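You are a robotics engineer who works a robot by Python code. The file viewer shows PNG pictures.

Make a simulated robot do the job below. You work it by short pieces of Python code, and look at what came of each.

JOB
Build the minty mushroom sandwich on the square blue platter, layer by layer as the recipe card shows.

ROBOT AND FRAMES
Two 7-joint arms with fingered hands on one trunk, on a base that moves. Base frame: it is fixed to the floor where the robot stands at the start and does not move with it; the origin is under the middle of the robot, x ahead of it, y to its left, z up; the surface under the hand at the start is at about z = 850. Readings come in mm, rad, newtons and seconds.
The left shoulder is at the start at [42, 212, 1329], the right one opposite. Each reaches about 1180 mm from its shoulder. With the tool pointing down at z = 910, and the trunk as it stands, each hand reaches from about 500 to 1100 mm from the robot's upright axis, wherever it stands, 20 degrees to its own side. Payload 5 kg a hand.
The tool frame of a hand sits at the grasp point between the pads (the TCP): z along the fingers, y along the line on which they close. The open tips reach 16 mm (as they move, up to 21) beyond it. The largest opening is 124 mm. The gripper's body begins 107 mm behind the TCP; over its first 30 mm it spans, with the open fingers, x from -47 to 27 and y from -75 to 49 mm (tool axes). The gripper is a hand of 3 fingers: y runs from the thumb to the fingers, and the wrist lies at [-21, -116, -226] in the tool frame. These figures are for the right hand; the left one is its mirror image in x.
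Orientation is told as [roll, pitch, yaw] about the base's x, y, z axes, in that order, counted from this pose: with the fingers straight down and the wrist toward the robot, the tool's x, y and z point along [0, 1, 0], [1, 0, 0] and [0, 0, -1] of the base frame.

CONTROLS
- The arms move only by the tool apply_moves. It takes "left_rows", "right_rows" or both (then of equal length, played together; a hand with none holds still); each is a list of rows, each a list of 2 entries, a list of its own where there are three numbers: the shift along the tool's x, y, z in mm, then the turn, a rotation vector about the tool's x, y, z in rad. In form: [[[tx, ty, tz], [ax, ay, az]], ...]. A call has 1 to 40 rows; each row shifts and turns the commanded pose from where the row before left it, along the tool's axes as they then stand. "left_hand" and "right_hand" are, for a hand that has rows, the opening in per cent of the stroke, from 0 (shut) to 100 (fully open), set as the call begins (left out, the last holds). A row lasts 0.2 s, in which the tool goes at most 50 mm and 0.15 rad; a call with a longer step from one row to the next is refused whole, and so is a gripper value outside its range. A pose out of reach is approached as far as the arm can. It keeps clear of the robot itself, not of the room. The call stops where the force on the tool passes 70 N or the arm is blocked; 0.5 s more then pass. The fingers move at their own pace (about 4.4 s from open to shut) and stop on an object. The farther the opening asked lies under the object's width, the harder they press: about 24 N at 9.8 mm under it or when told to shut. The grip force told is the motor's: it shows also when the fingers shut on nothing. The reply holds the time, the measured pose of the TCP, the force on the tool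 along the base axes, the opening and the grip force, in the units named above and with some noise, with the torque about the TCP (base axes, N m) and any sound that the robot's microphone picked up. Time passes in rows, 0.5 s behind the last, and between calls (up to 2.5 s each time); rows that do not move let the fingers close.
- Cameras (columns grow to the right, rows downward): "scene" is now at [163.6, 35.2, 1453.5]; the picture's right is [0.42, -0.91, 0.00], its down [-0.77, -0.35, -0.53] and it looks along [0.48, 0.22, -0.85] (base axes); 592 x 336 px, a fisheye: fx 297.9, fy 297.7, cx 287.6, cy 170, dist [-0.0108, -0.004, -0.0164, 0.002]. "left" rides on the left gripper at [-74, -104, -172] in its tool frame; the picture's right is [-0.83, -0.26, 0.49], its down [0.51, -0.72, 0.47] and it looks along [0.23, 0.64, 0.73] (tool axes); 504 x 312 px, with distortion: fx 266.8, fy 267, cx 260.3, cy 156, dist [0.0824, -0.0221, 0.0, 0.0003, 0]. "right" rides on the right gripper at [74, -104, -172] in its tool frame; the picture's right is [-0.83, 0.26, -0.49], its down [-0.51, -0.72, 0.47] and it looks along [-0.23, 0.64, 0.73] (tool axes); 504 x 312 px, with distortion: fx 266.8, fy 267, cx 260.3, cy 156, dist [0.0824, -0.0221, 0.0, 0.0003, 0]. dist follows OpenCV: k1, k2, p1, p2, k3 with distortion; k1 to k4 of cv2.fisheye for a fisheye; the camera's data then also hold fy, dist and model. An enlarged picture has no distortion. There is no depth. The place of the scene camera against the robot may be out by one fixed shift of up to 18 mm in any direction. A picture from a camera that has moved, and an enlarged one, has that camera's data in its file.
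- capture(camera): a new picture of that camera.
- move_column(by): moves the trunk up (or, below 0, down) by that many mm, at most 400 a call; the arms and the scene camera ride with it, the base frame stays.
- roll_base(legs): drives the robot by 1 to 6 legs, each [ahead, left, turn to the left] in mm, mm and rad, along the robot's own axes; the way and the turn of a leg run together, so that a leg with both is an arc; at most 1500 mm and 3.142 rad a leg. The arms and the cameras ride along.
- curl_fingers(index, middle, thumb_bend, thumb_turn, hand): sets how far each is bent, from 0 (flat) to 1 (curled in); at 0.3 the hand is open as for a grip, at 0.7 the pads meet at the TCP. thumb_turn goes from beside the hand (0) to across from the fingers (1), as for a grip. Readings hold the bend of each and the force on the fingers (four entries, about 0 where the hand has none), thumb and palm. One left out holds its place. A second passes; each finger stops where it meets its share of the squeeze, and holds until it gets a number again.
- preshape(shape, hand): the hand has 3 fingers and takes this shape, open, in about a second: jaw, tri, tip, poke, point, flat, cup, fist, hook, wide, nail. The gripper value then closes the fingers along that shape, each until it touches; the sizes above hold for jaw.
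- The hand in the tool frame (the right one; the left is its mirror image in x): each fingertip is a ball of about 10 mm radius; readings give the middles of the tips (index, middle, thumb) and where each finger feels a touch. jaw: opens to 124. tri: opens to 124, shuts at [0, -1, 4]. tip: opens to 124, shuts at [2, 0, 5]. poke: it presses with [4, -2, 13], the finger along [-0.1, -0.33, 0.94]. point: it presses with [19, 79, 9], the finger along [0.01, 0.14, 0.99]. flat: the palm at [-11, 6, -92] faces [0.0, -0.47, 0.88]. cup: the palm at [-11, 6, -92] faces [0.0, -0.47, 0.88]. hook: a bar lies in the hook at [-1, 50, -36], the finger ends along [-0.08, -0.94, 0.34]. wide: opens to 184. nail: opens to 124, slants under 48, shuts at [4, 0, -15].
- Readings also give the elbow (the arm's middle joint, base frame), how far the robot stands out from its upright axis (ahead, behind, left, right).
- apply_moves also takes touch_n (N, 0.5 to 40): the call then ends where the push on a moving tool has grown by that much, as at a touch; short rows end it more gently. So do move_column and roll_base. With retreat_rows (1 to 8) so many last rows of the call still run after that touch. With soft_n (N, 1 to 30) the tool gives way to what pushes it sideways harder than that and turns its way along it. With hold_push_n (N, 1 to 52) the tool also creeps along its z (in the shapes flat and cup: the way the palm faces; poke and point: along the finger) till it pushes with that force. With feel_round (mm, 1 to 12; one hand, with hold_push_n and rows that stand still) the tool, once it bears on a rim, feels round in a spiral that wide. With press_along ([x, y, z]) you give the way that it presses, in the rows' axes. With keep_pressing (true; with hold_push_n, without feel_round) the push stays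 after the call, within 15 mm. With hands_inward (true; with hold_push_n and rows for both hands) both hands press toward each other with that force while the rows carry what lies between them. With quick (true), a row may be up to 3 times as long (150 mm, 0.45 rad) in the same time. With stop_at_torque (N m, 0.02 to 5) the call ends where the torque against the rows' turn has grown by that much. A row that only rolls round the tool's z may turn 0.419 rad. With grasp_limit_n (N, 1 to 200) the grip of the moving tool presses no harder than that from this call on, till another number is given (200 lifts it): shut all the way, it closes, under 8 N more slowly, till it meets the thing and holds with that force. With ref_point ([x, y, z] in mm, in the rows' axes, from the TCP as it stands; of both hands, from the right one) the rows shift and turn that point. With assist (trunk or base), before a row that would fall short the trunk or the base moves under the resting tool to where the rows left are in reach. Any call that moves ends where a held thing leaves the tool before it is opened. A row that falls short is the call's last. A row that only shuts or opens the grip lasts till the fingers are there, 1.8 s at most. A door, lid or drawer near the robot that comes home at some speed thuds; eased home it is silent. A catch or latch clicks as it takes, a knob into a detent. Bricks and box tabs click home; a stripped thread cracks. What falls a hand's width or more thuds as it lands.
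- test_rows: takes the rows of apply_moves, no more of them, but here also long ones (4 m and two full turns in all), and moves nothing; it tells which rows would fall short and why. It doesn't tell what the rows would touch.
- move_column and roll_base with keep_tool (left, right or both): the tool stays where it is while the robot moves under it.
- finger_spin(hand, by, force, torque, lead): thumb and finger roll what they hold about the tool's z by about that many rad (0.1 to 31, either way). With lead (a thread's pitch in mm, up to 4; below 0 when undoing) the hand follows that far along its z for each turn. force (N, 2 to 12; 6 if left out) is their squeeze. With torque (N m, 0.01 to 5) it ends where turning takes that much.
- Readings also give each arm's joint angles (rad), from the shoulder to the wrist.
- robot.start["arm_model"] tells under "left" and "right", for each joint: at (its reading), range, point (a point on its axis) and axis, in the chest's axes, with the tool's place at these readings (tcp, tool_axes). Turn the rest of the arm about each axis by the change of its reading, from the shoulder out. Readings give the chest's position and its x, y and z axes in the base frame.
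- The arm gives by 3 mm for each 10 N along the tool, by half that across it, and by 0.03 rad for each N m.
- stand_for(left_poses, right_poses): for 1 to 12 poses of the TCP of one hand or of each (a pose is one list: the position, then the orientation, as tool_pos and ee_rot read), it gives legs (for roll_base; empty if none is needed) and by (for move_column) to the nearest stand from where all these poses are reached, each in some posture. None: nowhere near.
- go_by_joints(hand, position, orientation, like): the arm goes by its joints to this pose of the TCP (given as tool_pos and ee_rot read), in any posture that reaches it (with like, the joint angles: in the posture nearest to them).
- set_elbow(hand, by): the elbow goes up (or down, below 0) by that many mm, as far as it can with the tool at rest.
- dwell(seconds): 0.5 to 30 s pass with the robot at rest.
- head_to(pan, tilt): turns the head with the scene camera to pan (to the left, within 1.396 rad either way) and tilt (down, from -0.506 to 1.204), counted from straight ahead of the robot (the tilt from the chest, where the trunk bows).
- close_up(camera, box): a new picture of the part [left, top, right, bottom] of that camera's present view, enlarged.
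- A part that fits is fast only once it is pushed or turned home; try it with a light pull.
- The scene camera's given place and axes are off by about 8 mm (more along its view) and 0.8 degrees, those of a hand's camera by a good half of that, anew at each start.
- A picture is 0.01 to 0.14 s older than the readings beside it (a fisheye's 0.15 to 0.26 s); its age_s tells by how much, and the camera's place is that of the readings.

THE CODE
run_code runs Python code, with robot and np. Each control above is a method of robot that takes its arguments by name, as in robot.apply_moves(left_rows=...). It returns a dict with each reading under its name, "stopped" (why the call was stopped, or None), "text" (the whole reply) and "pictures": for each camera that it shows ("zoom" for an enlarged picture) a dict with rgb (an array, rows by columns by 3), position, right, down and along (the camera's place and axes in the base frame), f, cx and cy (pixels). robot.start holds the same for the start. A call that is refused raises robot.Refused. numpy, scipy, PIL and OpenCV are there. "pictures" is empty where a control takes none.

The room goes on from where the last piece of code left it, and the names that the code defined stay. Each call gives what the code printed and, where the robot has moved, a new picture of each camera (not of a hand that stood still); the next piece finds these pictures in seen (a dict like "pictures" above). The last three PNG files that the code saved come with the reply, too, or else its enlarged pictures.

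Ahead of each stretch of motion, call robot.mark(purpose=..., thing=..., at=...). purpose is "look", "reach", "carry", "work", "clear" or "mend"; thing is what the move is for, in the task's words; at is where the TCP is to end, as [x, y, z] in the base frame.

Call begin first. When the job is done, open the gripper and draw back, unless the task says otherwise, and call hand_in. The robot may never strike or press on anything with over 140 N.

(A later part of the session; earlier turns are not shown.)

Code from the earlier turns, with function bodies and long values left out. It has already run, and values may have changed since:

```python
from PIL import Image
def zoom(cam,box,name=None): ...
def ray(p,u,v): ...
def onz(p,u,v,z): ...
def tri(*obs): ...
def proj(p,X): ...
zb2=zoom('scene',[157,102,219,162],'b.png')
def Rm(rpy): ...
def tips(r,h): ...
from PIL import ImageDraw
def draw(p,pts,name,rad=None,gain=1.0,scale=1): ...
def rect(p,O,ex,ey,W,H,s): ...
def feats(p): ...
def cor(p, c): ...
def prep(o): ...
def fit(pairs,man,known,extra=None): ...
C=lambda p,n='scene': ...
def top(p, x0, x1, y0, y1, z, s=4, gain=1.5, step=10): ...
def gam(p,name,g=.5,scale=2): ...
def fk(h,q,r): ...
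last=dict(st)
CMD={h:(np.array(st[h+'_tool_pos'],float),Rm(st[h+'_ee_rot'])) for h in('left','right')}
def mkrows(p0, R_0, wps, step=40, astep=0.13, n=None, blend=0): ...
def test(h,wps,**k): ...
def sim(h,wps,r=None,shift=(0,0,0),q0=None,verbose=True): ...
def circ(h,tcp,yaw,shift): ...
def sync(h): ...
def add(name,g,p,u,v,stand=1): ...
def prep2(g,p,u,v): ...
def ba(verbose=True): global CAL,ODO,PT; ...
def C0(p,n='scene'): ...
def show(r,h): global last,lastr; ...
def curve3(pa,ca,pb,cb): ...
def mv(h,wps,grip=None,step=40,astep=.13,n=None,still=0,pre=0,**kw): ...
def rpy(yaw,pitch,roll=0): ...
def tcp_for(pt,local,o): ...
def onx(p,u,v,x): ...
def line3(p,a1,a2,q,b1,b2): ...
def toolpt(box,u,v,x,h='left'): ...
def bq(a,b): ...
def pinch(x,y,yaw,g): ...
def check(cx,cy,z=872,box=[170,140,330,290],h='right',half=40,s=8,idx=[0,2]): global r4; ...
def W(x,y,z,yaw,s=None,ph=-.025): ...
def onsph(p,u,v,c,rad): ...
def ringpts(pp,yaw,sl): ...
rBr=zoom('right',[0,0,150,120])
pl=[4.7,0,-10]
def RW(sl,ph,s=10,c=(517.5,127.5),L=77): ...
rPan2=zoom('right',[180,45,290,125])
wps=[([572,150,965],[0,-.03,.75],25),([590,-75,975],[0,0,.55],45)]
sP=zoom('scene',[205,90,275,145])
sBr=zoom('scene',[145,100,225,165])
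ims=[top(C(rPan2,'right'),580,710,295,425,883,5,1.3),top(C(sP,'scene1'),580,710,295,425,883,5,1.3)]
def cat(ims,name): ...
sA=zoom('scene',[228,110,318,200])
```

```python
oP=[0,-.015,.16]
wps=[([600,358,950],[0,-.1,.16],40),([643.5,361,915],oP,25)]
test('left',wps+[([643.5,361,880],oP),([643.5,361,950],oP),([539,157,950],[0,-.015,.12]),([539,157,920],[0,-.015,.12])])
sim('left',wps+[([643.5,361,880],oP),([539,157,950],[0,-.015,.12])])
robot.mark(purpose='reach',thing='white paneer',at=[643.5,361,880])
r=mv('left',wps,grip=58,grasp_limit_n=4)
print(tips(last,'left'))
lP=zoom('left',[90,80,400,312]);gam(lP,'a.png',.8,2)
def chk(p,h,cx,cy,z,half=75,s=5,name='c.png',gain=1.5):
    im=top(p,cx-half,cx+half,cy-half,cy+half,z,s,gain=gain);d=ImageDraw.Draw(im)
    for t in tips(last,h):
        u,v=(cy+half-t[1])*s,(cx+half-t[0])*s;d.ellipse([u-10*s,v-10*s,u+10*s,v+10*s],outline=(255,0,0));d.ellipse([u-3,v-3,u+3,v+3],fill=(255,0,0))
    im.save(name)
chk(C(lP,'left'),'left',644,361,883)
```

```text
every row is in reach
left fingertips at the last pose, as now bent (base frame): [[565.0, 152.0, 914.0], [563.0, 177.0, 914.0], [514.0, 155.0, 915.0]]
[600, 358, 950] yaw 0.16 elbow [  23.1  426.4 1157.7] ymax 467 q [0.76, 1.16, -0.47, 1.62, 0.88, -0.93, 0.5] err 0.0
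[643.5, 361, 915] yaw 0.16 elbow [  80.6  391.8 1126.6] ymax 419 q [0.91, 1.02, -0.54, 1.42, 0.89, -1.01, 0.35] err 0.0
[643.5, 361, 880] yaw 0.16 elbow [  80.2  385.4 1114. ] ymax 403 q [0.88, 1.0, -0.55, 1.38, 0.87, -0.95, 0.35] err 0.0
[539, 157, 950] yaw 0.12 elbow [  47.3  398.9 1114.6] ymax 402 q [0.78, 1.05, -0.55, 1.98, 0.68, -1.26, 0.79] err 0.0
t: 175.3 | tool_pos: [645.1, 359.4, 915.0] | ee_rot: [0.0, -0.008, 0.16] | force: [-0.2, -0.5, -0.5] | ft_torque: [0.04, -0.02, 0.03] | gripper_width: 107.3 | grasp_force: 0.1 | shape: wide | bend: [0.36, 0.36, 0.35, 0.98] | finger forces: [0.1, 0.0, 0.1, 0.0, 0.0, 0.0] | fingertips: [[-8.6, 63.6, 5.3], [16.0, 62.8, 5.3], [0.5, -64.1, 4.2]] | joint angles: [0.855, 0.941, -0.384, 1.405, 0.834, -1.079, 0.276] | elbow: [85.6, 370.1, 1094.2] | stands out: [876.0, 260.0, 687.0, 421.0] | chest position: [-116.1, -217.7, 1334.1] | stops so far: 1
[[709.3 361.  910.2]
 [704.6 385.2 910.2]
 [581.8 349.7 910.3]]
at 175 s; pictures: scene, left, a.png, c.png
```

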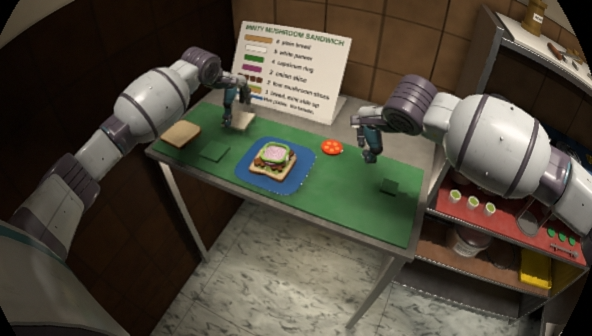

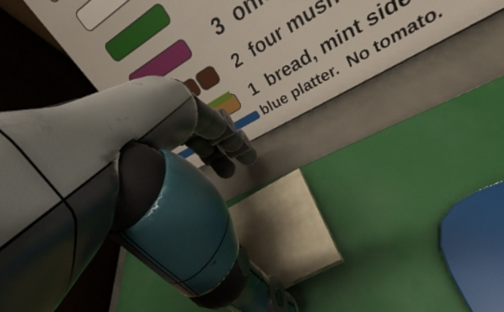

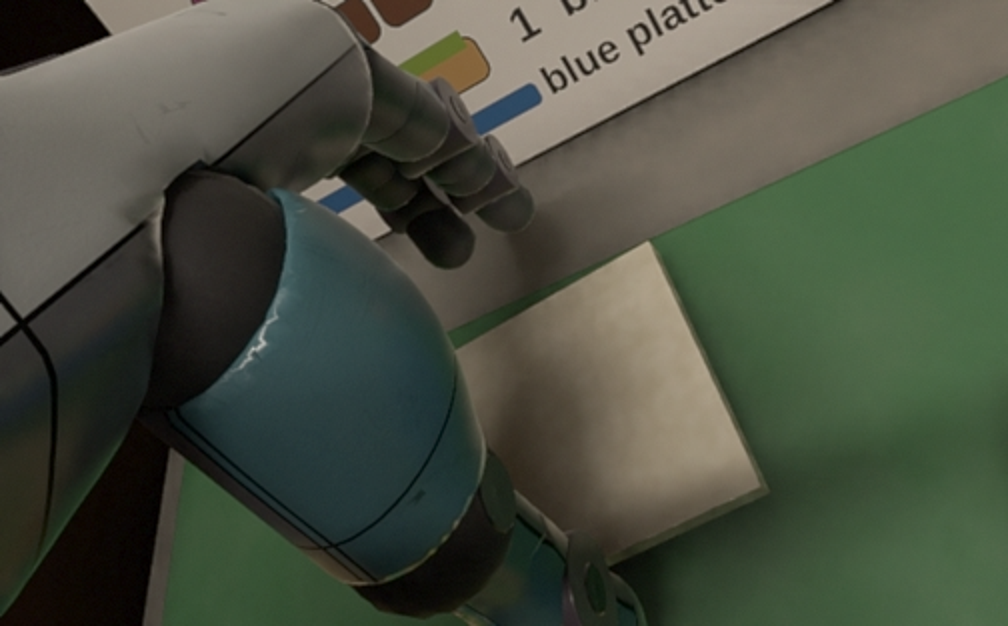

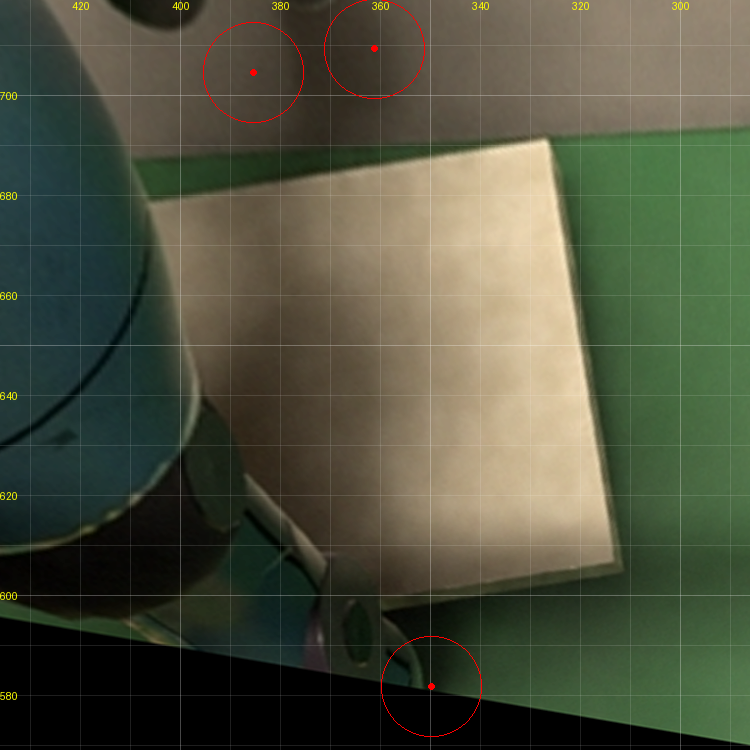

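```python
r=mv('left',[([642.2,361.3,893],oP,22),([642.2,361.3,881],oP,8)])
print(tips(last,'left'))
r=mv('left',[],grip=43.5,still=5,grasp_limit_n=4)
print(tips(last,'left'))
lP=zoom('left',[170,110,390,312]);gam(lP,'a.png',.7,2)
sP=zoom('scene',[205,90,275,145]);gam(sP,'b.png',.7,2)
```

```text
t: 176.3 | tool_pos: [643.1, 362.3, 880.0] | ee_rot: [0.0, -0.012, 0.158] | force: [0.7, 0.7, 0.4] | ft_torque: [-0.01, -0.01, 0.0] | gripper_width: 107.3 | grasp_force: 0.0 | shape: wide | bend: [0.36, 0.36, 0.35, 0.98] | finger forces: [0.0, 0.1, 0.0, 0.1, 0.0, 0.0] | fingertips: [[-8.6, 63.6, 5.3], [16.0, 62.8, 5.3], [0.5, -64.1, 4.2]] | joint angles: [0.824, 0.922, -0.387, 1.374, 0.819, -1.023, 0.267] | elbow: [80.2, 361.7, 1082.8] | stands out: [874.0, 260.0, 684.0, 421.0] | chest position: [-116.0, -217.6, 1334.0] | stops so far: 1
[[707.3 363.8 875.5]
 [702.7 388.  875.5]
 [579.8 352.7 875. ]]
t: 178.4 | tool_pos: [642.8, 362.4, 880.0] | ee_rot: [0.0, -0.012, 0.158] | force: [0.2, -0.5, -1.3] | mean force: [-0.11, -0.12, -0.07] | ft_torque: [-0.01, 0.0, 0.02] | gripper_width: 80.5 | grasp_force: 2.5 | shape: wide | bend: [0.45, 0.44, 0.44, 0.99] | finger forces: [0.0, 0.0, 0.1, 0.0, 0.1, 0.0] | fingertips: [[-8.9, 48.4, 4.9], [14.9, 50.1, 5.0], [0.2, -50.3, 3.3]] | joint angles: [0.824, 0.922, -0.387, 1.374, 0.819, -1.023, 0.267] | elbow: [80.2, 361.7, 1082.8] | stands out: [869.0, 260.0, 684.0, 421.0] | chest position: [-116.2, -217.5, 1334.1] | stops so far: 1
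[[692.1 361.2 875.7]
 [690.  385.  875.6]
 [593.1 354.7 876.1]]
at 178 s; pictures: scene, left, a.png, b.png
```

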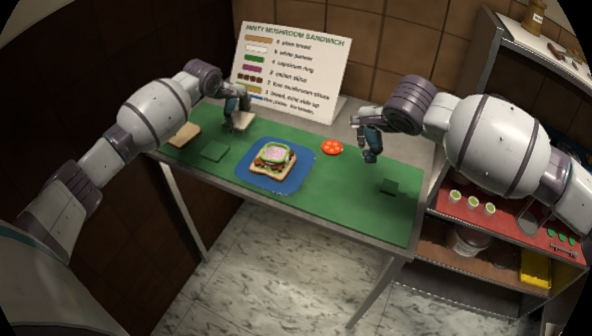

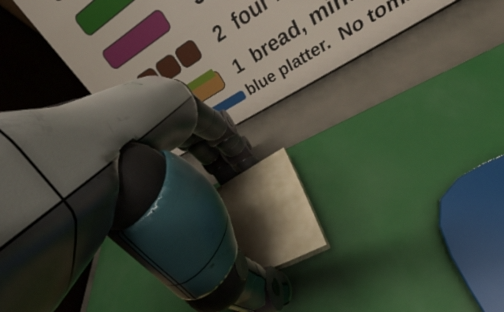

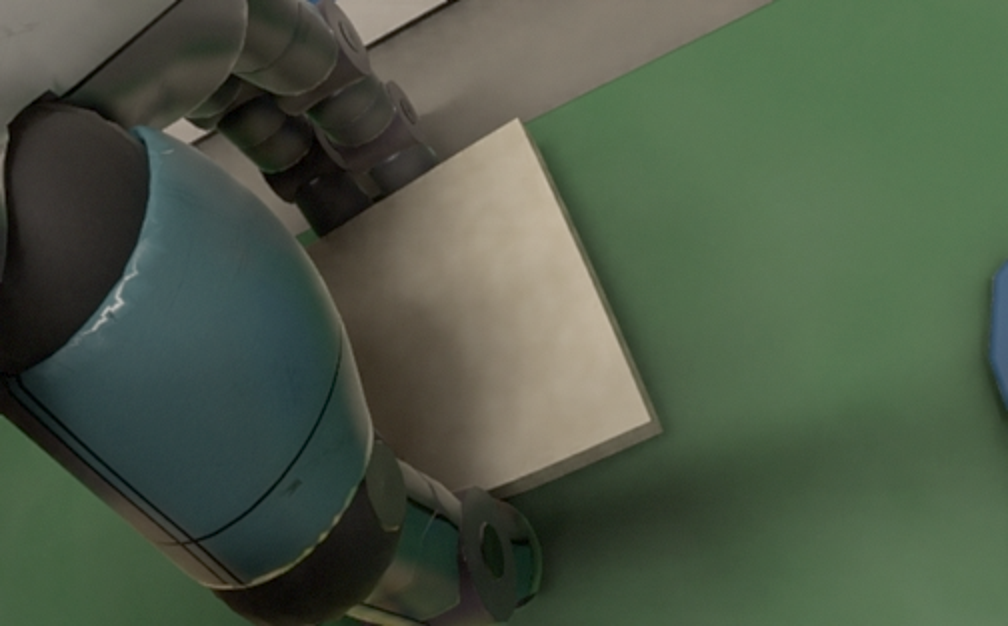

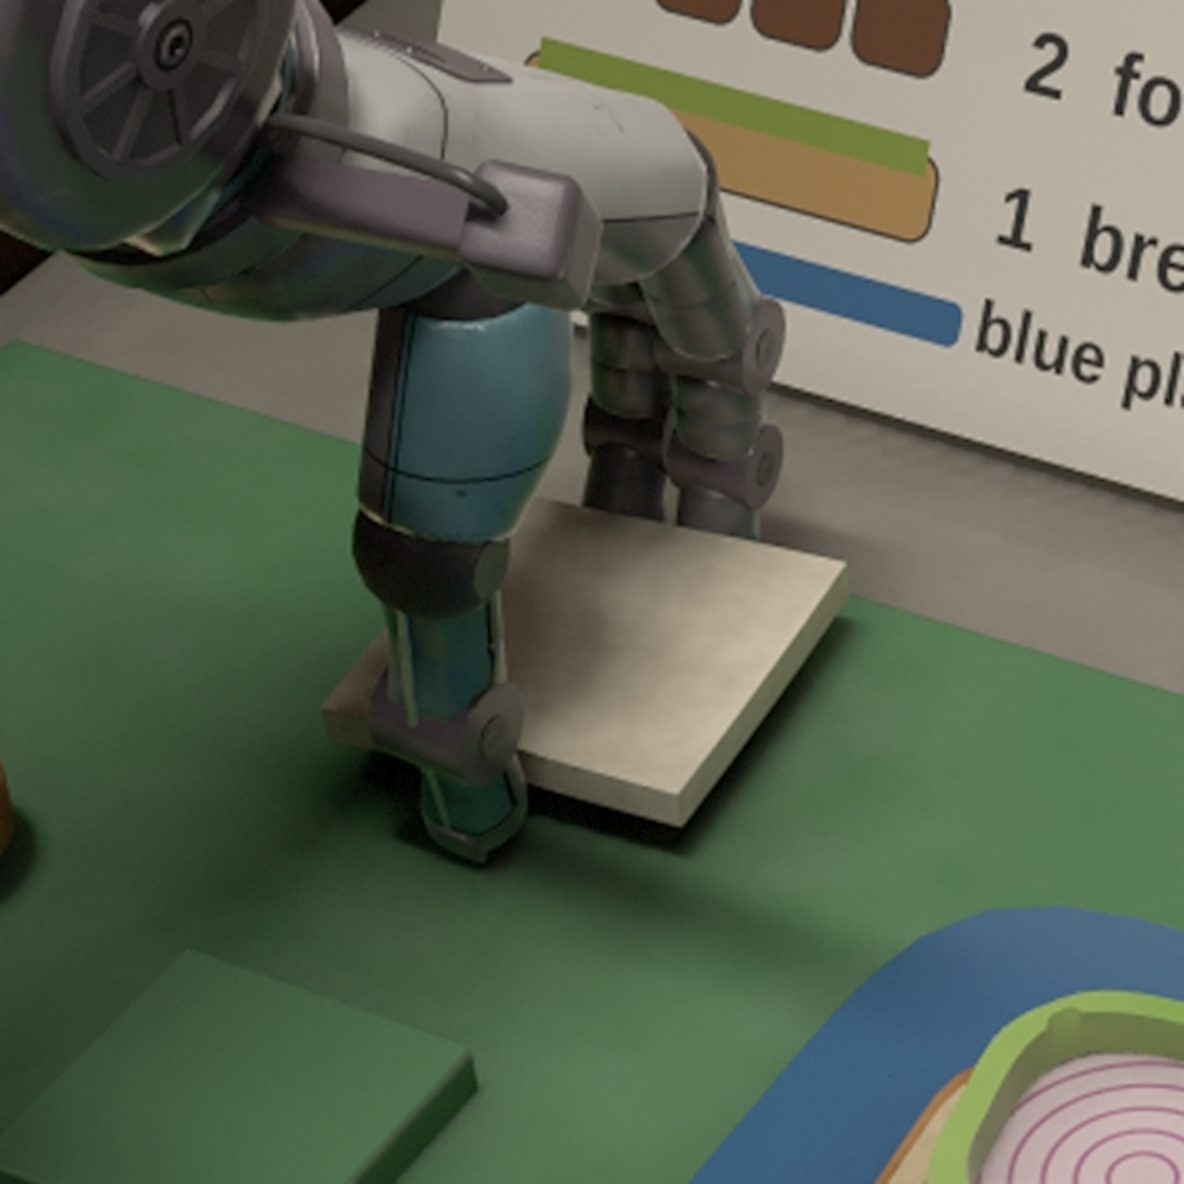

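```python
robot.mark(purpose='carry',thing='white paneer',at=[539,157,920])
r=mv('left',[([642.2,361.3,896],oP,5)])
lP2=zoom('left',[170,110,390,312]);gam(lP2,'a.png',.7,2)
sP2=zoom('scene',[205,90,275,145]);gam(sP2,'b.png',.7,1)
```

```text
t: 179.4 | tool_pos: [643.6, 362.0, 893.7] | ee_rot: [0.0, -0.012, 0.158] | force: [0.0, -0.2, -0.2] | ft_torque: [-0.02, -0.02, 0.01] | gripper_width: 80.4 | grasp_force: 1.3 | shape: wide | bend: [0.45, 0.44, 0.43, 0.99] | finger forces: [0.1, 0.1, 0.1, 0.0, 0.0, 0.1] | fingertips: [[-8.9, 48.4, 4.9], [14.9, 50.1, 5.0], [-0.4, -51.8, 3.8]] | joint angles: [0.833, 0.93, -0.382, 1.389, 0.824, -1.045, 0.271] | elbow: [79.5, 366.9, 1089.6] | stands out: [869.0, 260.0, 686.0, 421.0] | chest position: [-116.3, -217.6, 1334.1] | stops so far: 1
at 179 s; pictures: scene, left, a.png, b.png
```

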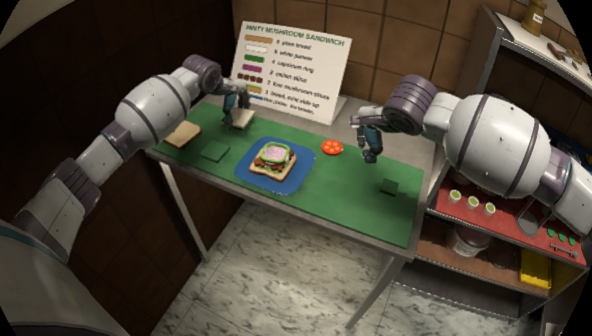

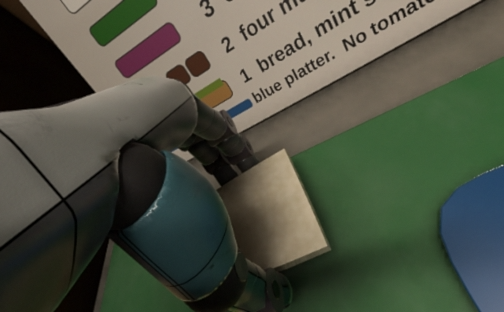

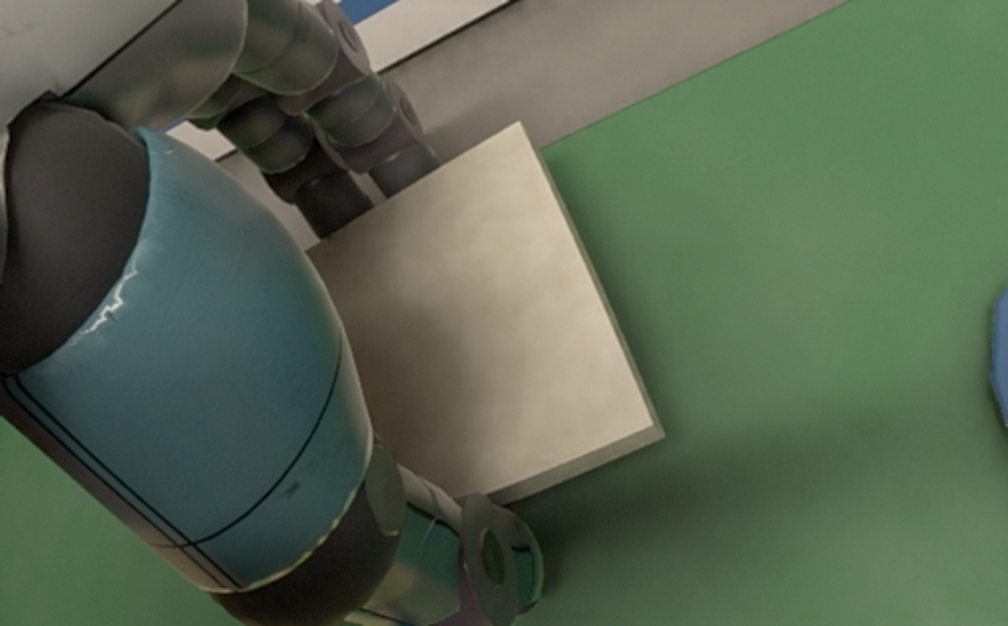

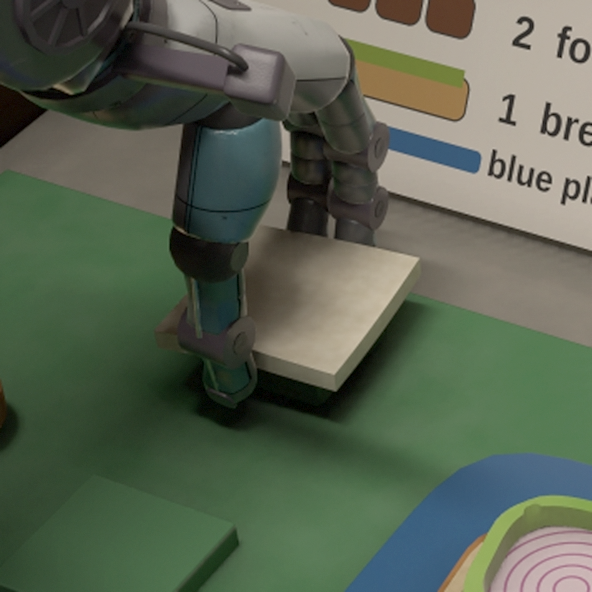

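```python
oQ=[0,-.015,.13]
r=mv('left',[([638,354,912],oP,14),([615,308,940],oP,26),([556,190,944],oQ,32),([541,160,936],oQ,20),([539,157,926],oQ,10)])
lP2=zoom('left',[170,110,390,312]);chk(C(lP2,'left'),'left',539,157,last['left_tool_pos'][2]+2.5)
sA=zoom('scene',[228,110,318,200]);gam(sA,'a.png',.7,1)
rA=zoom('right',[0,0,200,150]);gam(rA,'b.png',.7,1)
```

```text
t: 182.1 | tool_pos: [540.3, 158.2, 925.3] | ee_rot: [0.002, -0.012, 0.134] | force: [-0.1, -0.7, -1.3] | ft_torque: [0.01, 0.04, 0.0] | gripper_width: 80.4 | grasp_force: 1.2 | shape: wide | bend: [0.45, 0.44, 0.43, 0.99] | finger forces: [0.1, 0.0, 0.0, 0.1, 0.0, 0.0] | fingertips: [[-8.9, 48.4, 4.9], [14.9, 50.1, 5.0], [0.4, -53.4, 3.6]] | joint angles: [0.667, 0.937, -0.408, 1.96, 0.606, -1.3, 0.709] | elbow: [38.1, 369.8, 1065.4] | stands out: [795.0, 260.0, 686.0, 421.0] | chest position: [-116.3, -217.4, 1334.3] | stops so far: 1
at 182 s; pictures: scene, left, c.png, a.png, b.png
```

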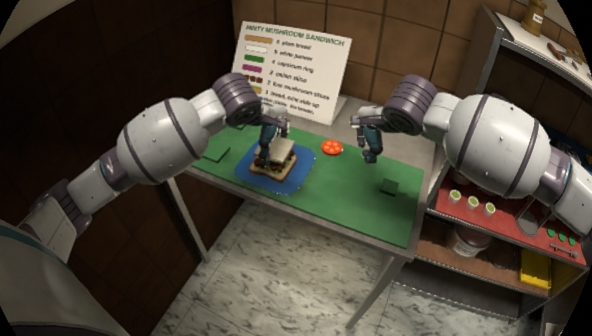

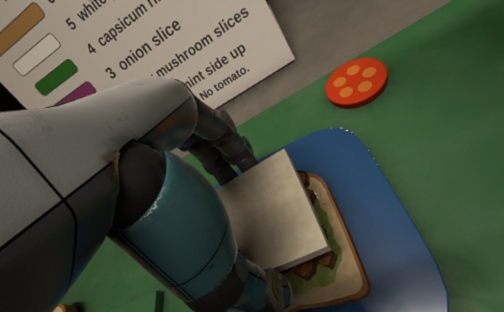

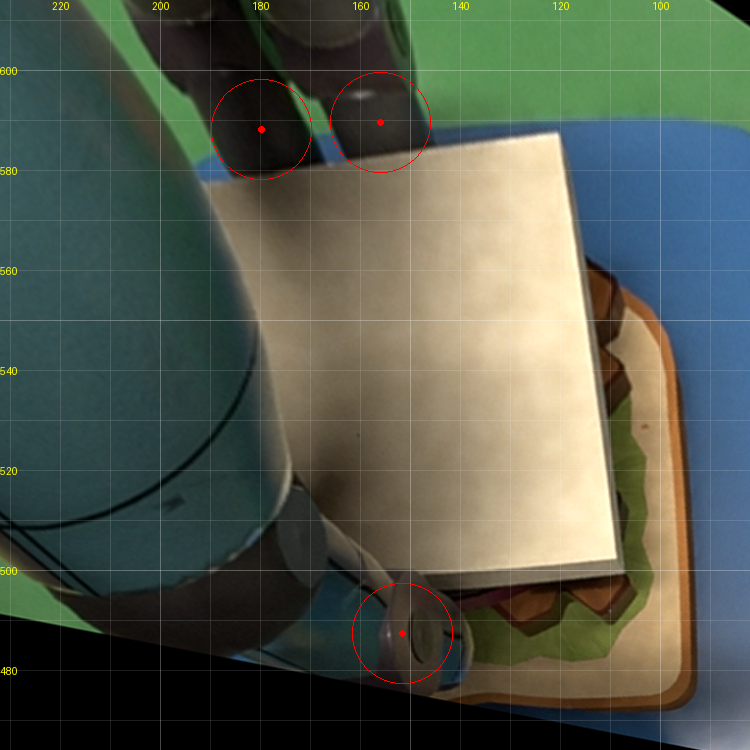

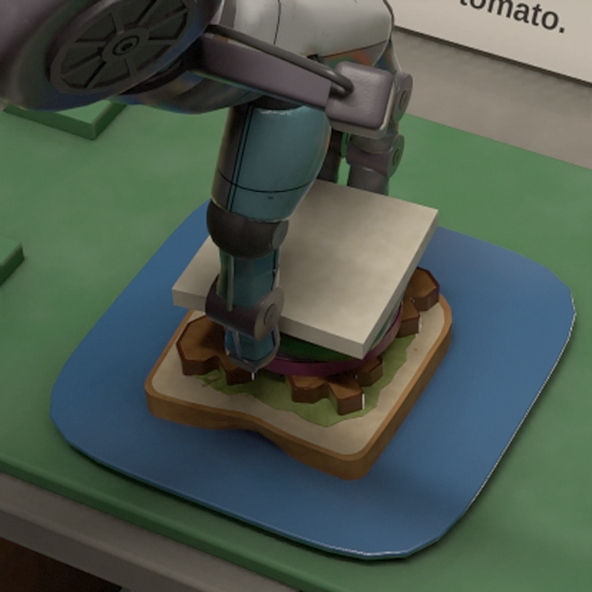

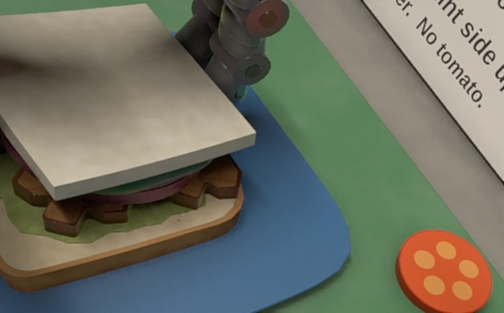

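```python
r=mv('left',[([538.5,157,918.5],oQ,6)])
robot.mark(purpose='clear',thing='white paneer',at=[538,157,958])
r=mv('left',[],grip=60,still=3)
r=mv('left',[([538.5,157,958],oQ,18)])
sA=zoom('scene',[228,110,318,200]);gam(sA,'b.png',.7,1)
ims=[top(C(rBr,'right'),410,580,405,575,887,3.5,1.8),top(C(sBr,'scene1'),410,580,405,575,887,3.5,1.8),top(C0(zb2),410,580,405,575,887,3.5,1.8)]
cat(ims,'a.png')
```

```text
t: 182.8 | tool_pos: [540.2, 158.5, 917.6] | ee_rot: [0.002, -0.011, 0.134] | force: [-0.1, -0.2, 0.4] | ft_torque: [-0.05, -0.02, 0.03] | gripper_width: 80.4 | grasp_force: 0.7 | shape: wide | bend: [0.45, 0.44, 0.43, 0.99] | finger forces: [0.1, 0.0, 0.0, 0.0, 0.0, 0.0] | fingertips: [[-8.9, 48.4, 4.9], [14.9, 50.1, 5.0], [0.4, -53.4, 3.6]] | joint angles: [0.658, 0.935, -0.41, 1.951, 0.599, -1.288, 0.709] | elbow: [36.0, 371.6, 1063.1] | stands out: [795.0, 260.0, 685.0, 421.0] | chest position: [-116.3, -217.5, 1334.3] | stops so far: 1
t: 184.2 | tool_pos: [540.6, 158.9, 918.3] | ee_rot: [0.002, -0.011, 0.134] | force: [0.4, 0.8, 0.7] | mean force: [-0.08, -0.06, 0.04] | ft_torque: [0.02, 0.02, -0.03] | gripper_width: 111.5 | grasp_force: 0.1 | shape: wide | bend: [0.34, 0.34, 0.34, 0.98] | finger forces: [0.1, 0.1, 0.0, 0.0, 0.1, 0.1] | fingertips: [[-9.8, 64.7, 4.8], [15.8, 65.3, 4.6], [0.1, -66.0, 4.3]] | joint angles: [0.658, 0.935, -0.41, 1.951, 0.599, -1.288, 0.709] | elbow: [36.0, 371.6, 1063.1] | stands out: [795.0, 260.0, 685.0, 421.0] | chest position: [-116.4, -217.6, 1334.3] | stops so far: 1
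t: 185.2 | tool_pos: [539.3, 157.3, 957.2] | ee_rot: [0.002, -0.011, 0.134] | force: [0.2, -0.1, 1.0] | ft_torque: [-0.02, 0.05, 0.0] | gripper_width: 111.5 | grasp_force: 0.1 | shape: wide | bend: [0.34, 0.34, 0.34, 0.98] | finger forces: [0.1, 0.1, 0.0, 0.0, 0.0, 0.1] | fingertips: [[-9.8, 64.7, 4.8], [15.8, 65.3, 4.6], [0.1, -66.0, 4.3]] | joint angles: [0.7, 0.949, -0.391, 1.984, 0.641, -1.351, 0.705] | elbow: [44.7, 371.7, 1072.2] | stands out: [795.0, 260.0, 690.0, 421.0] | chest position: [-116.5, -217.6, 1334.3] | stops so far: 1
at 185 s; pictures: scene, left, b.png, a.png
```

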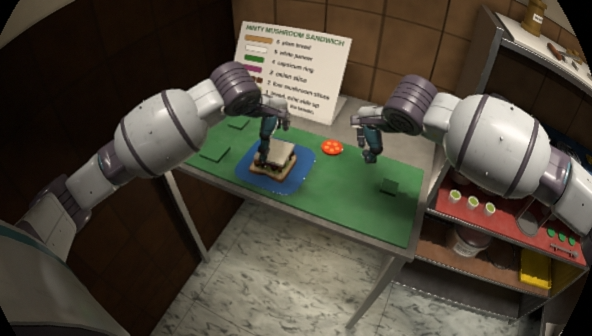

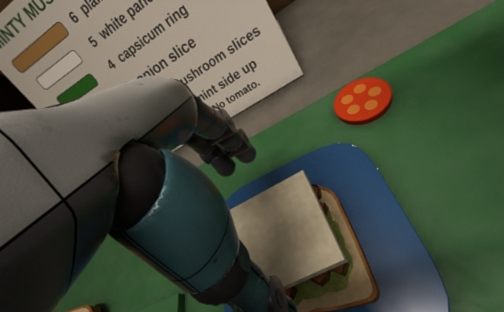

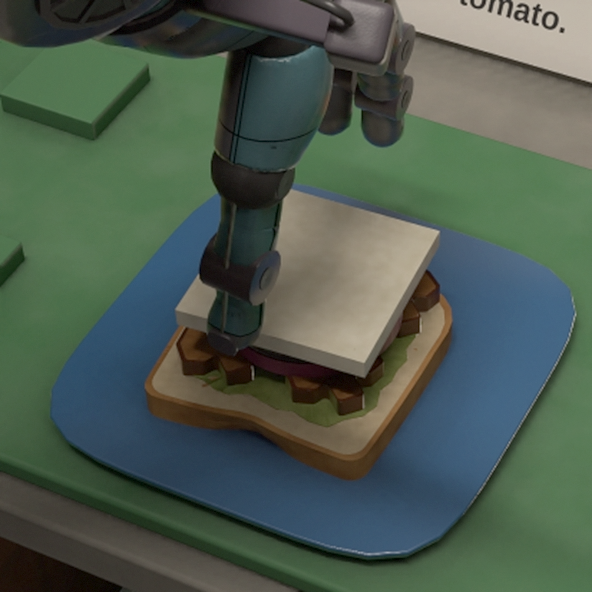

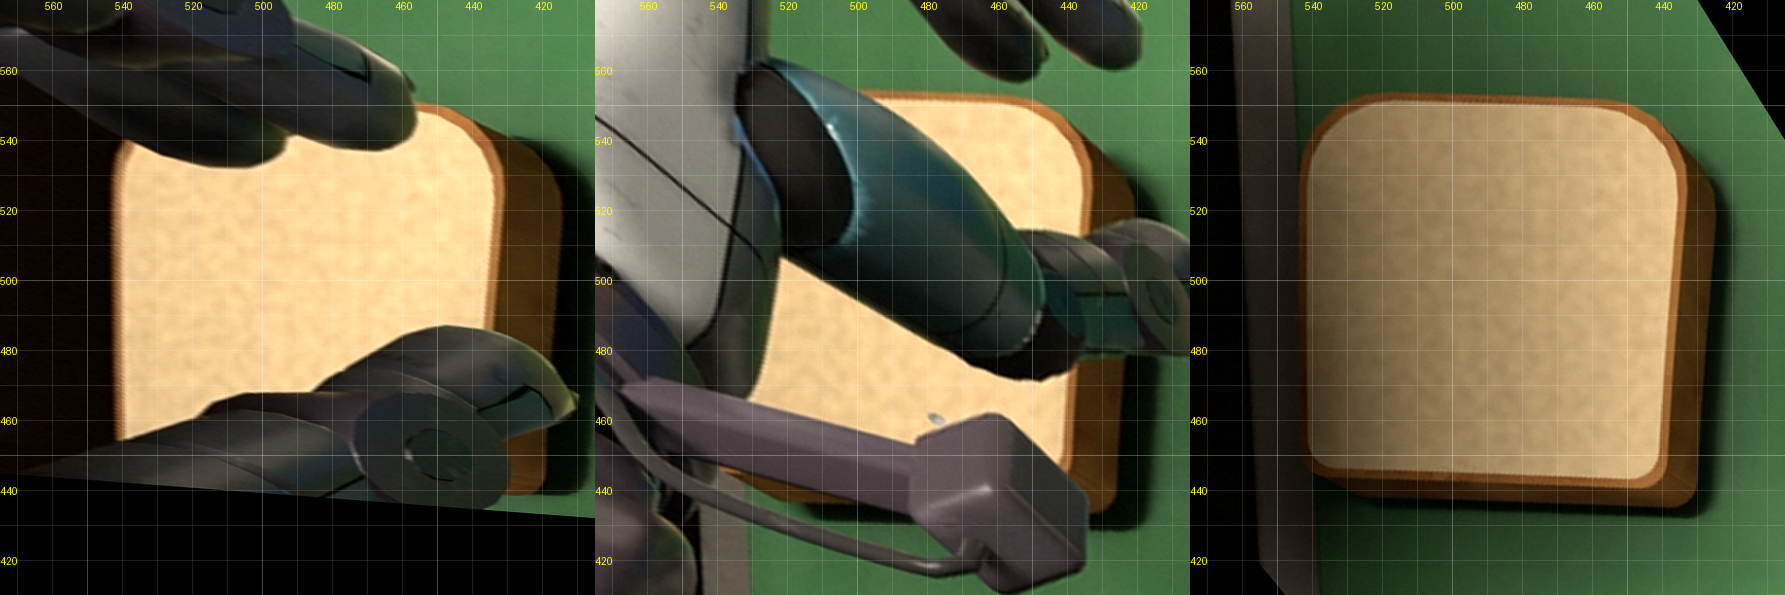

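```python
oB=[0,-.015,-.03]
wps=[([515,380,955],[0,-.015,.05],45),([497.5,488,922],oB,30)]
test('left',wps+[([497.5,488,880],oB)])
q=sim('left',wps+[([497.5,488,880],oB)])
print(fk('left',q,last)[0]);print(fk('left',last['left_joint angles'],last)[0])
```

```text
every row is in reach
left fingertips at the last pose, as now bent (base frame): [[563.0, 478.0, 875.0], [564.0, 503.0, 875.0], [432.0, 491.0, 874.0]]
[515, 380, 955] yaw 0.05 elbow [ -44.7  449.1 1185.8] ymax 455 q [0.42, 1.27, -0.16, 1.73, 1.08, -0.94, 0.31] err 0.0
[497.5, 488, 922] yaw -0.03 elbow [ -56.9  453.9 1197.7] ymax 496 q [0.34, 1.3, -0.11, 1.48, 1.38, -0.82, -0.12] err 0.0
[497.5, 488, 880] yaw -0.03 elbow [ -53.5  445.3 1171.3] ymax 494 q [0.35, 1.24, -0.14, 1.44, 1.35, -0.79, -0.15] err 0.0
[[ -97.3  -89.7 1328.3]
 [ -97.2   -5.9 1328.3]
 [ -94.8  130.  1282.1]
 [ -53.5  445.3 1171.3]
 [  82.1  490.  1142.2]
 [ 379.   512.9 1103.8]
 [ 412.8  511.9 1060.3]
 [ 497.5  488.   880. ]]
[[ -97.3  -89.7 1328.3]
 [ -97.2   -5.9 1328.3]
 [ -64.8  110.7 1251.2]
 [  45.6  374.9 1073.8]
 [ 180.1  323.4 1096.8]
 [ 420.2  164.2 1181.2]
 [ 453.5  168.7 1137.6]
 [ 540.3  159.   956.9]]
at 185 s; pictures: scene
```

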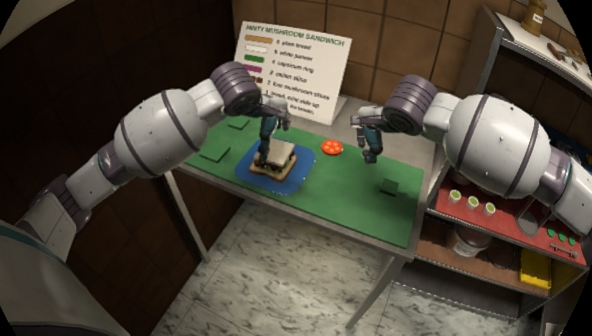

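```python
robot.mark(purpose='reach',thing='plain bread',at=[497.5,488,880])
r=mv('left',[([508,425,945],[0,-.015,.02],45)],grip=73)
print(fk('left',last['left_joint angles'],last)[0])
q=sim('left',[([497.5,488,922],oB),([497.5,488,880],oB)])
sA=zoom('scene',[228,110,318,200]);top(C(sA,'scene1'),470,610,90,230,921.5,5,1.5).save('b.png')
```

```text
t: 187.1 | tool_pos: [511.2, 427.2, 942.2] | ee_rot: [-0.002, -0.016, 0.018] | force: [-0.5, -0.9, 0.1] | ft_torque: [0.01, 0.02, 0.01] | gripper_width: 134.2 | grasp_force: 0.0 | shape: wide | bend: [0.29, 0.28, 0.38, 0.97] | finger forces: [0.0, 0.0, 0.0, 0.0, 0.0, 0.0] | fingertips: [[-9.1, 77.4, 1.4], [16.3, 76.9, 1.6], [0.4, -77.9, -0.5]] | joint angles: [0.382, 1.292, -0.14, 1.623, 1.204, -0.871, 0.141] | elbow: [-51.2, 450.3, 1195.8] | stands out: [795.0, 260.0, 767.0, 420.0] | chest position: [-117.4, -217.8, 1334.4] | stops so far: 1
[[ -98.2  -89.9 1328.4]
 [ -98.1   -6.1 1328.4]
 [ -94.8  131.9 1288.9]
 [ -51.4  452.3 1195. ]
 [  91.9  474.1 1179.3]
 [ 390.8  447.3 1167.2]
 [ 424.7  447.8 1123.9]
 [ 511.   427.8  943.8]]
[497.5, 488, 922] yaw -0.03 elbow [ -57.1  453.1 1195.8] ymax 496 q [0.34, 1.3, -0.11, 1.48, 1.37, -0.82, -0.12] err 0.0
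[497.5, 488, 880] yaw -0.03 elbow [ -53.7  444.4 1169.7] ymax 494 q [0.36, 1.24, -0.14, 1.44, 1.35, -0.79, -0.15] err 0.0
at 187 s; pictures: scene, left, b.png
```

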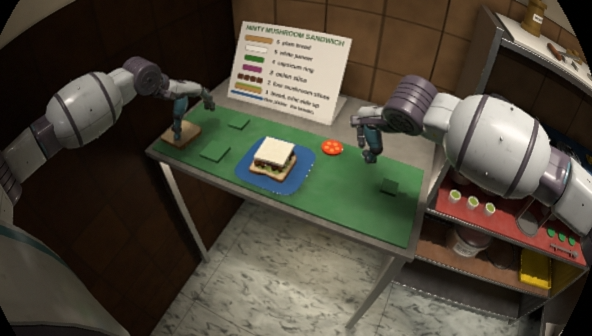

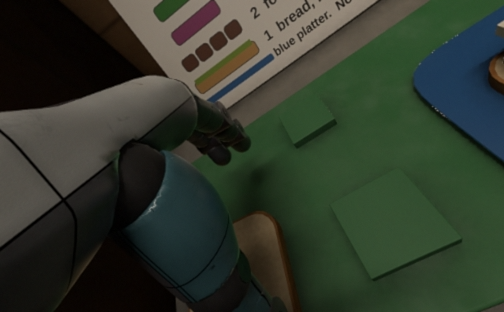

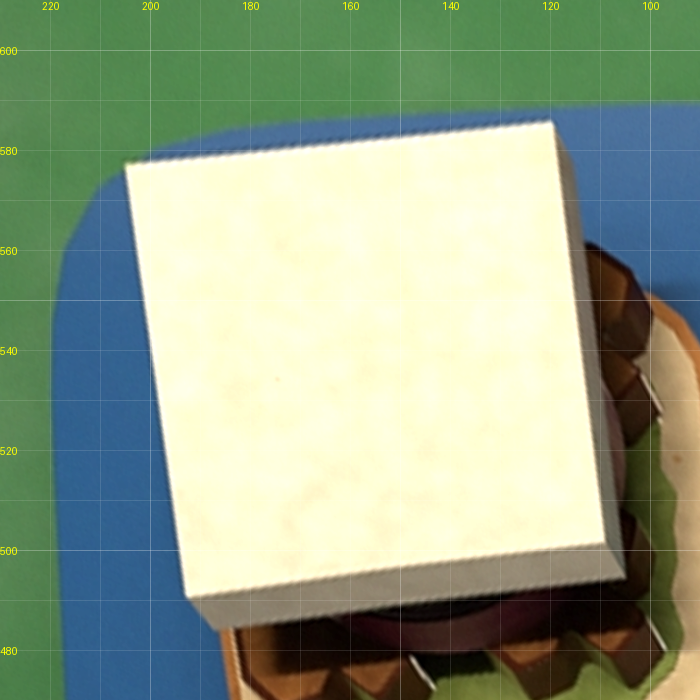

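```python
r=robot.set_elbow(hand='left',by=-100);show(r,'left')
print(fk('left',last['left_joint angles'],last)[0])
q=sim('left',[([497.5,488,922],oB),([497.5,488,880],oB)])
print(CMD['left'][0])
```

```text
t: 188.4 | tool_pos: [511.5, 426.7, 942.2] | ee_rot: [-0.001, -0.017, 0.02] | force: [0.6, -0.6, 0.3] | ft_torque: [0.03, -0.01, 0.03] | gripper_width: 134.2 | grasp_force: 0.1 | shape: wide | bend: [0.29, 0.28, 0.38, 0.97] | finger forces: [0.1, 0.0, 0.0, 0.0, 0.0, 0.0] | fingertips: [[-9.1, 77.4, 1.4], [16.3, 76.9, 1.6], [0.4, -77.9, -0.5]] | joint angles: [0.37, 1.079, 0.091, 1.625, 1.063, -1.082, 0.026] | elbow: [-48.0, 415.5, 1108.0] | stands out: [795.0, 260.0, 740.0, 421.0] | chest position: [-115.7, -218.9, 1334.6] | stops so far: 1
[[ -96.5  -91.  1328.6]
 [ -96.4   -7.2 1328.6]
 [ -91.7  119.3 1261. ]
 [ -45.4  416.  1108.5]
 [  96.9  446.9 1116.1]
 [ 392.7  445.2 1167.8]
 [ 426.5  445.9 1124.4]
 [ 512.4  426.6  944.1]]
[497.5, 488, 922] yaw -0.03 elbow [ -52.7  419.  1112.8] ymax 470 q [0.34, 1.09, 0.14, 1.48, 1.2, -1.03, -0.2] err 0.0
[497.5, 488, 880] yaw -0.03 elbow [ -51.6  409.1 1094.5] ymax 468 q [0.34, 1.05, 0.11, 1.44, 1.18, -0.99, -0.24] err 0.0
[508. 425. 945.]
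at 188 s; pictures: scene
```

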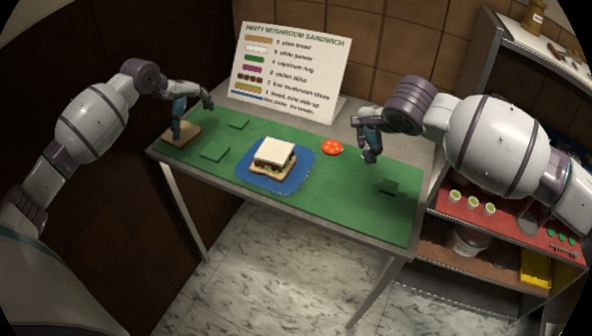

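```python
r=mv('left',[([498,480,925],oB,30),([496,487,910],oB,20)])
print(tips(last,'left'))
lB=zoom('left',[170,110,390,312]);chk(C(lB,'left'),'left',497,489,887,half=90,s=4,gain=2.5)
sB3=zoom('scene',[145,95,225,165]);gam(sB3,'a.png',.6,1);chk(C(sB3,'scene1'),'left',497,489,887,half=90,s=4,gain=2.5,name='b.png')
```

```text
t: 189.4 | tool_pos: [497.4, 488.4, 909.6] | ee_rot: [0.003, -0.015, -0.027] | force: [0.2, 0.0, 0.2] | ft_torque: [0.01, 0.0, 0.03] | gripper_width: 134.2 | grasp_force: 0.1 | shape: wide | bend: [0.29, 0.28, 0.38, 0.97] | finger forces: [0.1, 0.0, 0.0, 0.0, 0.0, 0.1] | fingertips: [[-9.1, 77.4, 1.4], [16.3, 76.9, 1.6], [0.4, -77.9, -0.5]] | joint angles: [0.349, 1.077, 0.119, 1.463, 1.187, -1.019, -0.209] | elbow: [-51.5, 416.6, 1106.3] | stands out: [795.0, 260.0, 801.0, 421.0] | chest position: [-115.4, -218.9, 1334.6] | stops so far: 1
[[574.5 477.2 909.3]
 [574.7 502.6 909.2]
 [419.5 490.9 908.9]]
at 189 s; pictures: scene, left, c.png, a.png, b.png
```

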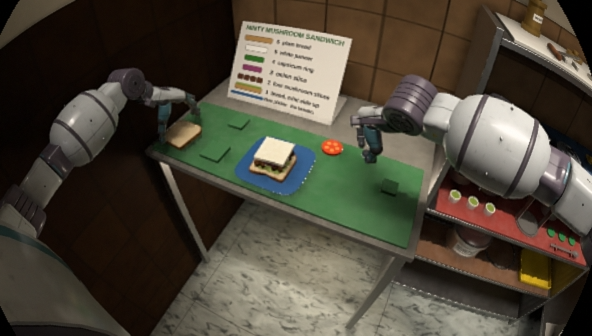

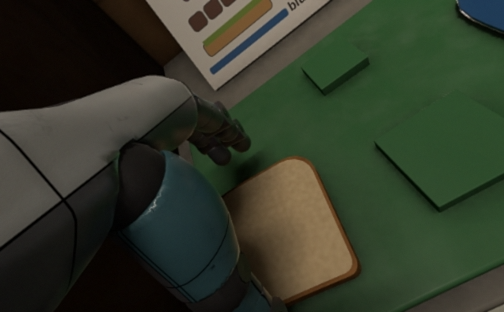

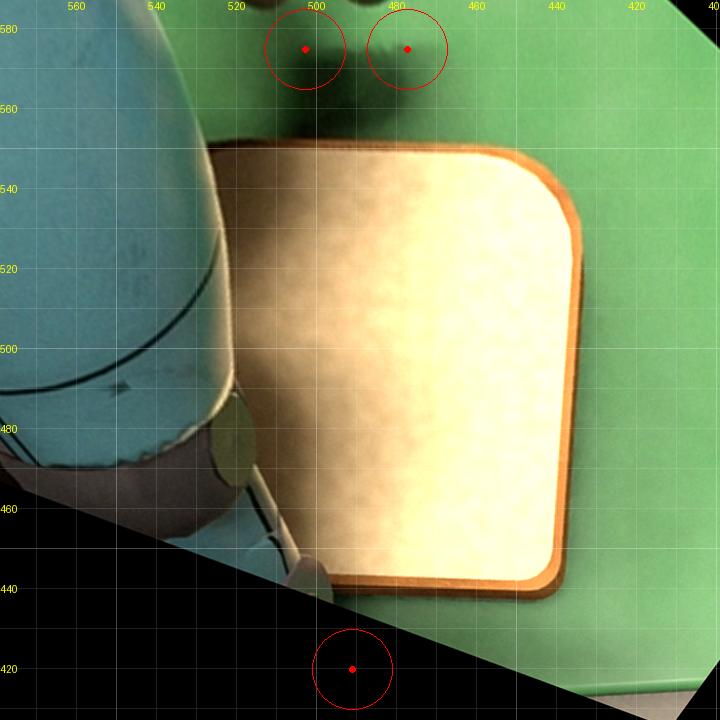

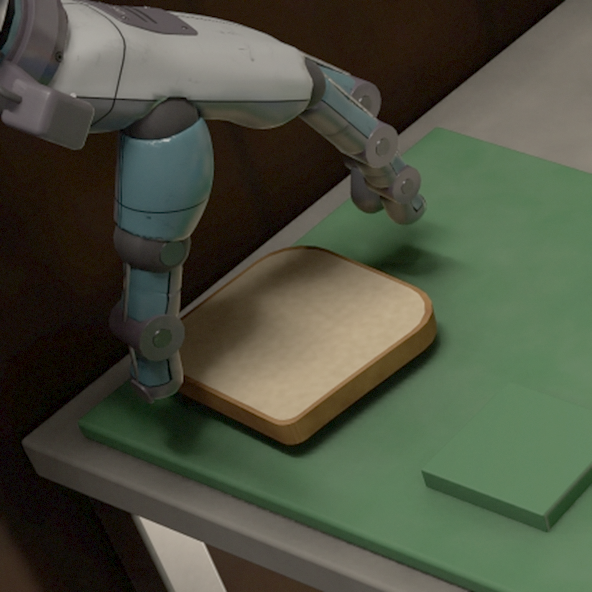

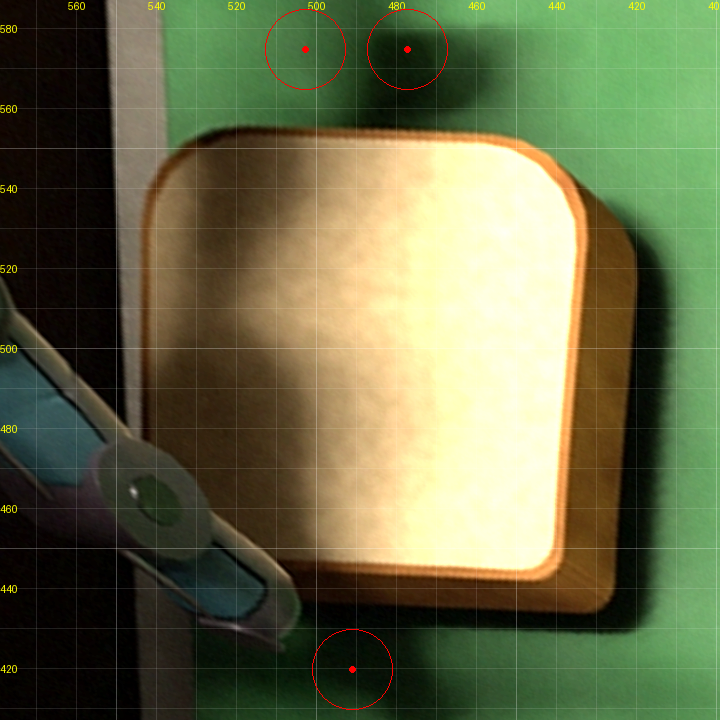

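```python
def tpt(p,u,v,pos,rpy,x):
    o=np.array(p['position']);d=np.array(onz(p,u,v,800))-o;R=Rm(rpy);o=R.T@(o-np.array(pos));d=R.T@d
    return o+d*(x-o[0])/d[0]
# index joints, seen from the side by the scene camera
for nme,uv in (('PIP',(381,146)),('DIP',(406,186)),('nail',(417,209))):
    print('y77',nme,[tpt(C(sB3,'scene1'),*uv,last['left_tool_pos'],last['left_ee_rot'],x) for x in(-17,-21,-25)])
for nme,uv in (('PIP',(382,172)),('DIP',(383,234))):
    print('y48',nme,[tpt(C(sP,'scene1'),*uv,[642.8,362.4,880],[0,-.012,.158],x) for x in(-17,-21,-25)])
R=Rm([0,-.012,.158])
for a,b in (((382,172),(174,18)),((383,234),(201,51)),((247,367),(246,276))):
    X,e=tri((C(sP,'scene1'),*a),(C(lP,'left'),*b));print(R.T@(X-np.array([642.8,362.4,880])),e)
lF=zoom('left',[185,90,275,175]);gam(lF,'a.png',.5,2)
sF=zoom('scene',[150,85,215,150]);gam(sF,'b.png',.55,2)
```

```text
y77 PIP [array([-17. ,  71.9, -47.8]), array([-21. ,  68.8, -51.1]), array([-25. ,  65.7, -54.3])]
y77 DIP [array([-17. ,  79.5, -19.3]), array([-21. ,  76.3, -22.8]), array([-25. ,  73.2, -26.2])]
y77 nail [array([-17. ,  82. ,  -3.5]), array([-21. ,  78.8,  -7.1]), array([-25. ,  75.7, -10.6])]
y48 PIP [array([-17. ,  70.2, -37.7]), array([-21. ,  62.9, -43.3]), array([-25. ,  55.7, -48.8])]
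y48 DIP [array([-17. ,  64. ,  -8.8]), array([-21. ,  56.8, -14.6]), array([-25. ,  49.7, -20.4])]
[-18.9  65.9 -39.8] [0.9515267893106532, 0.9515267893108518]
[-15.1  67.7  -6. ] [0.18034521918554847, 0.18034521918555083]
[-14.1 -59.5 -26.6] [0.8581526764082053, 0.8581526764082853]
at 189 s; pictures: a.png, b.png
```

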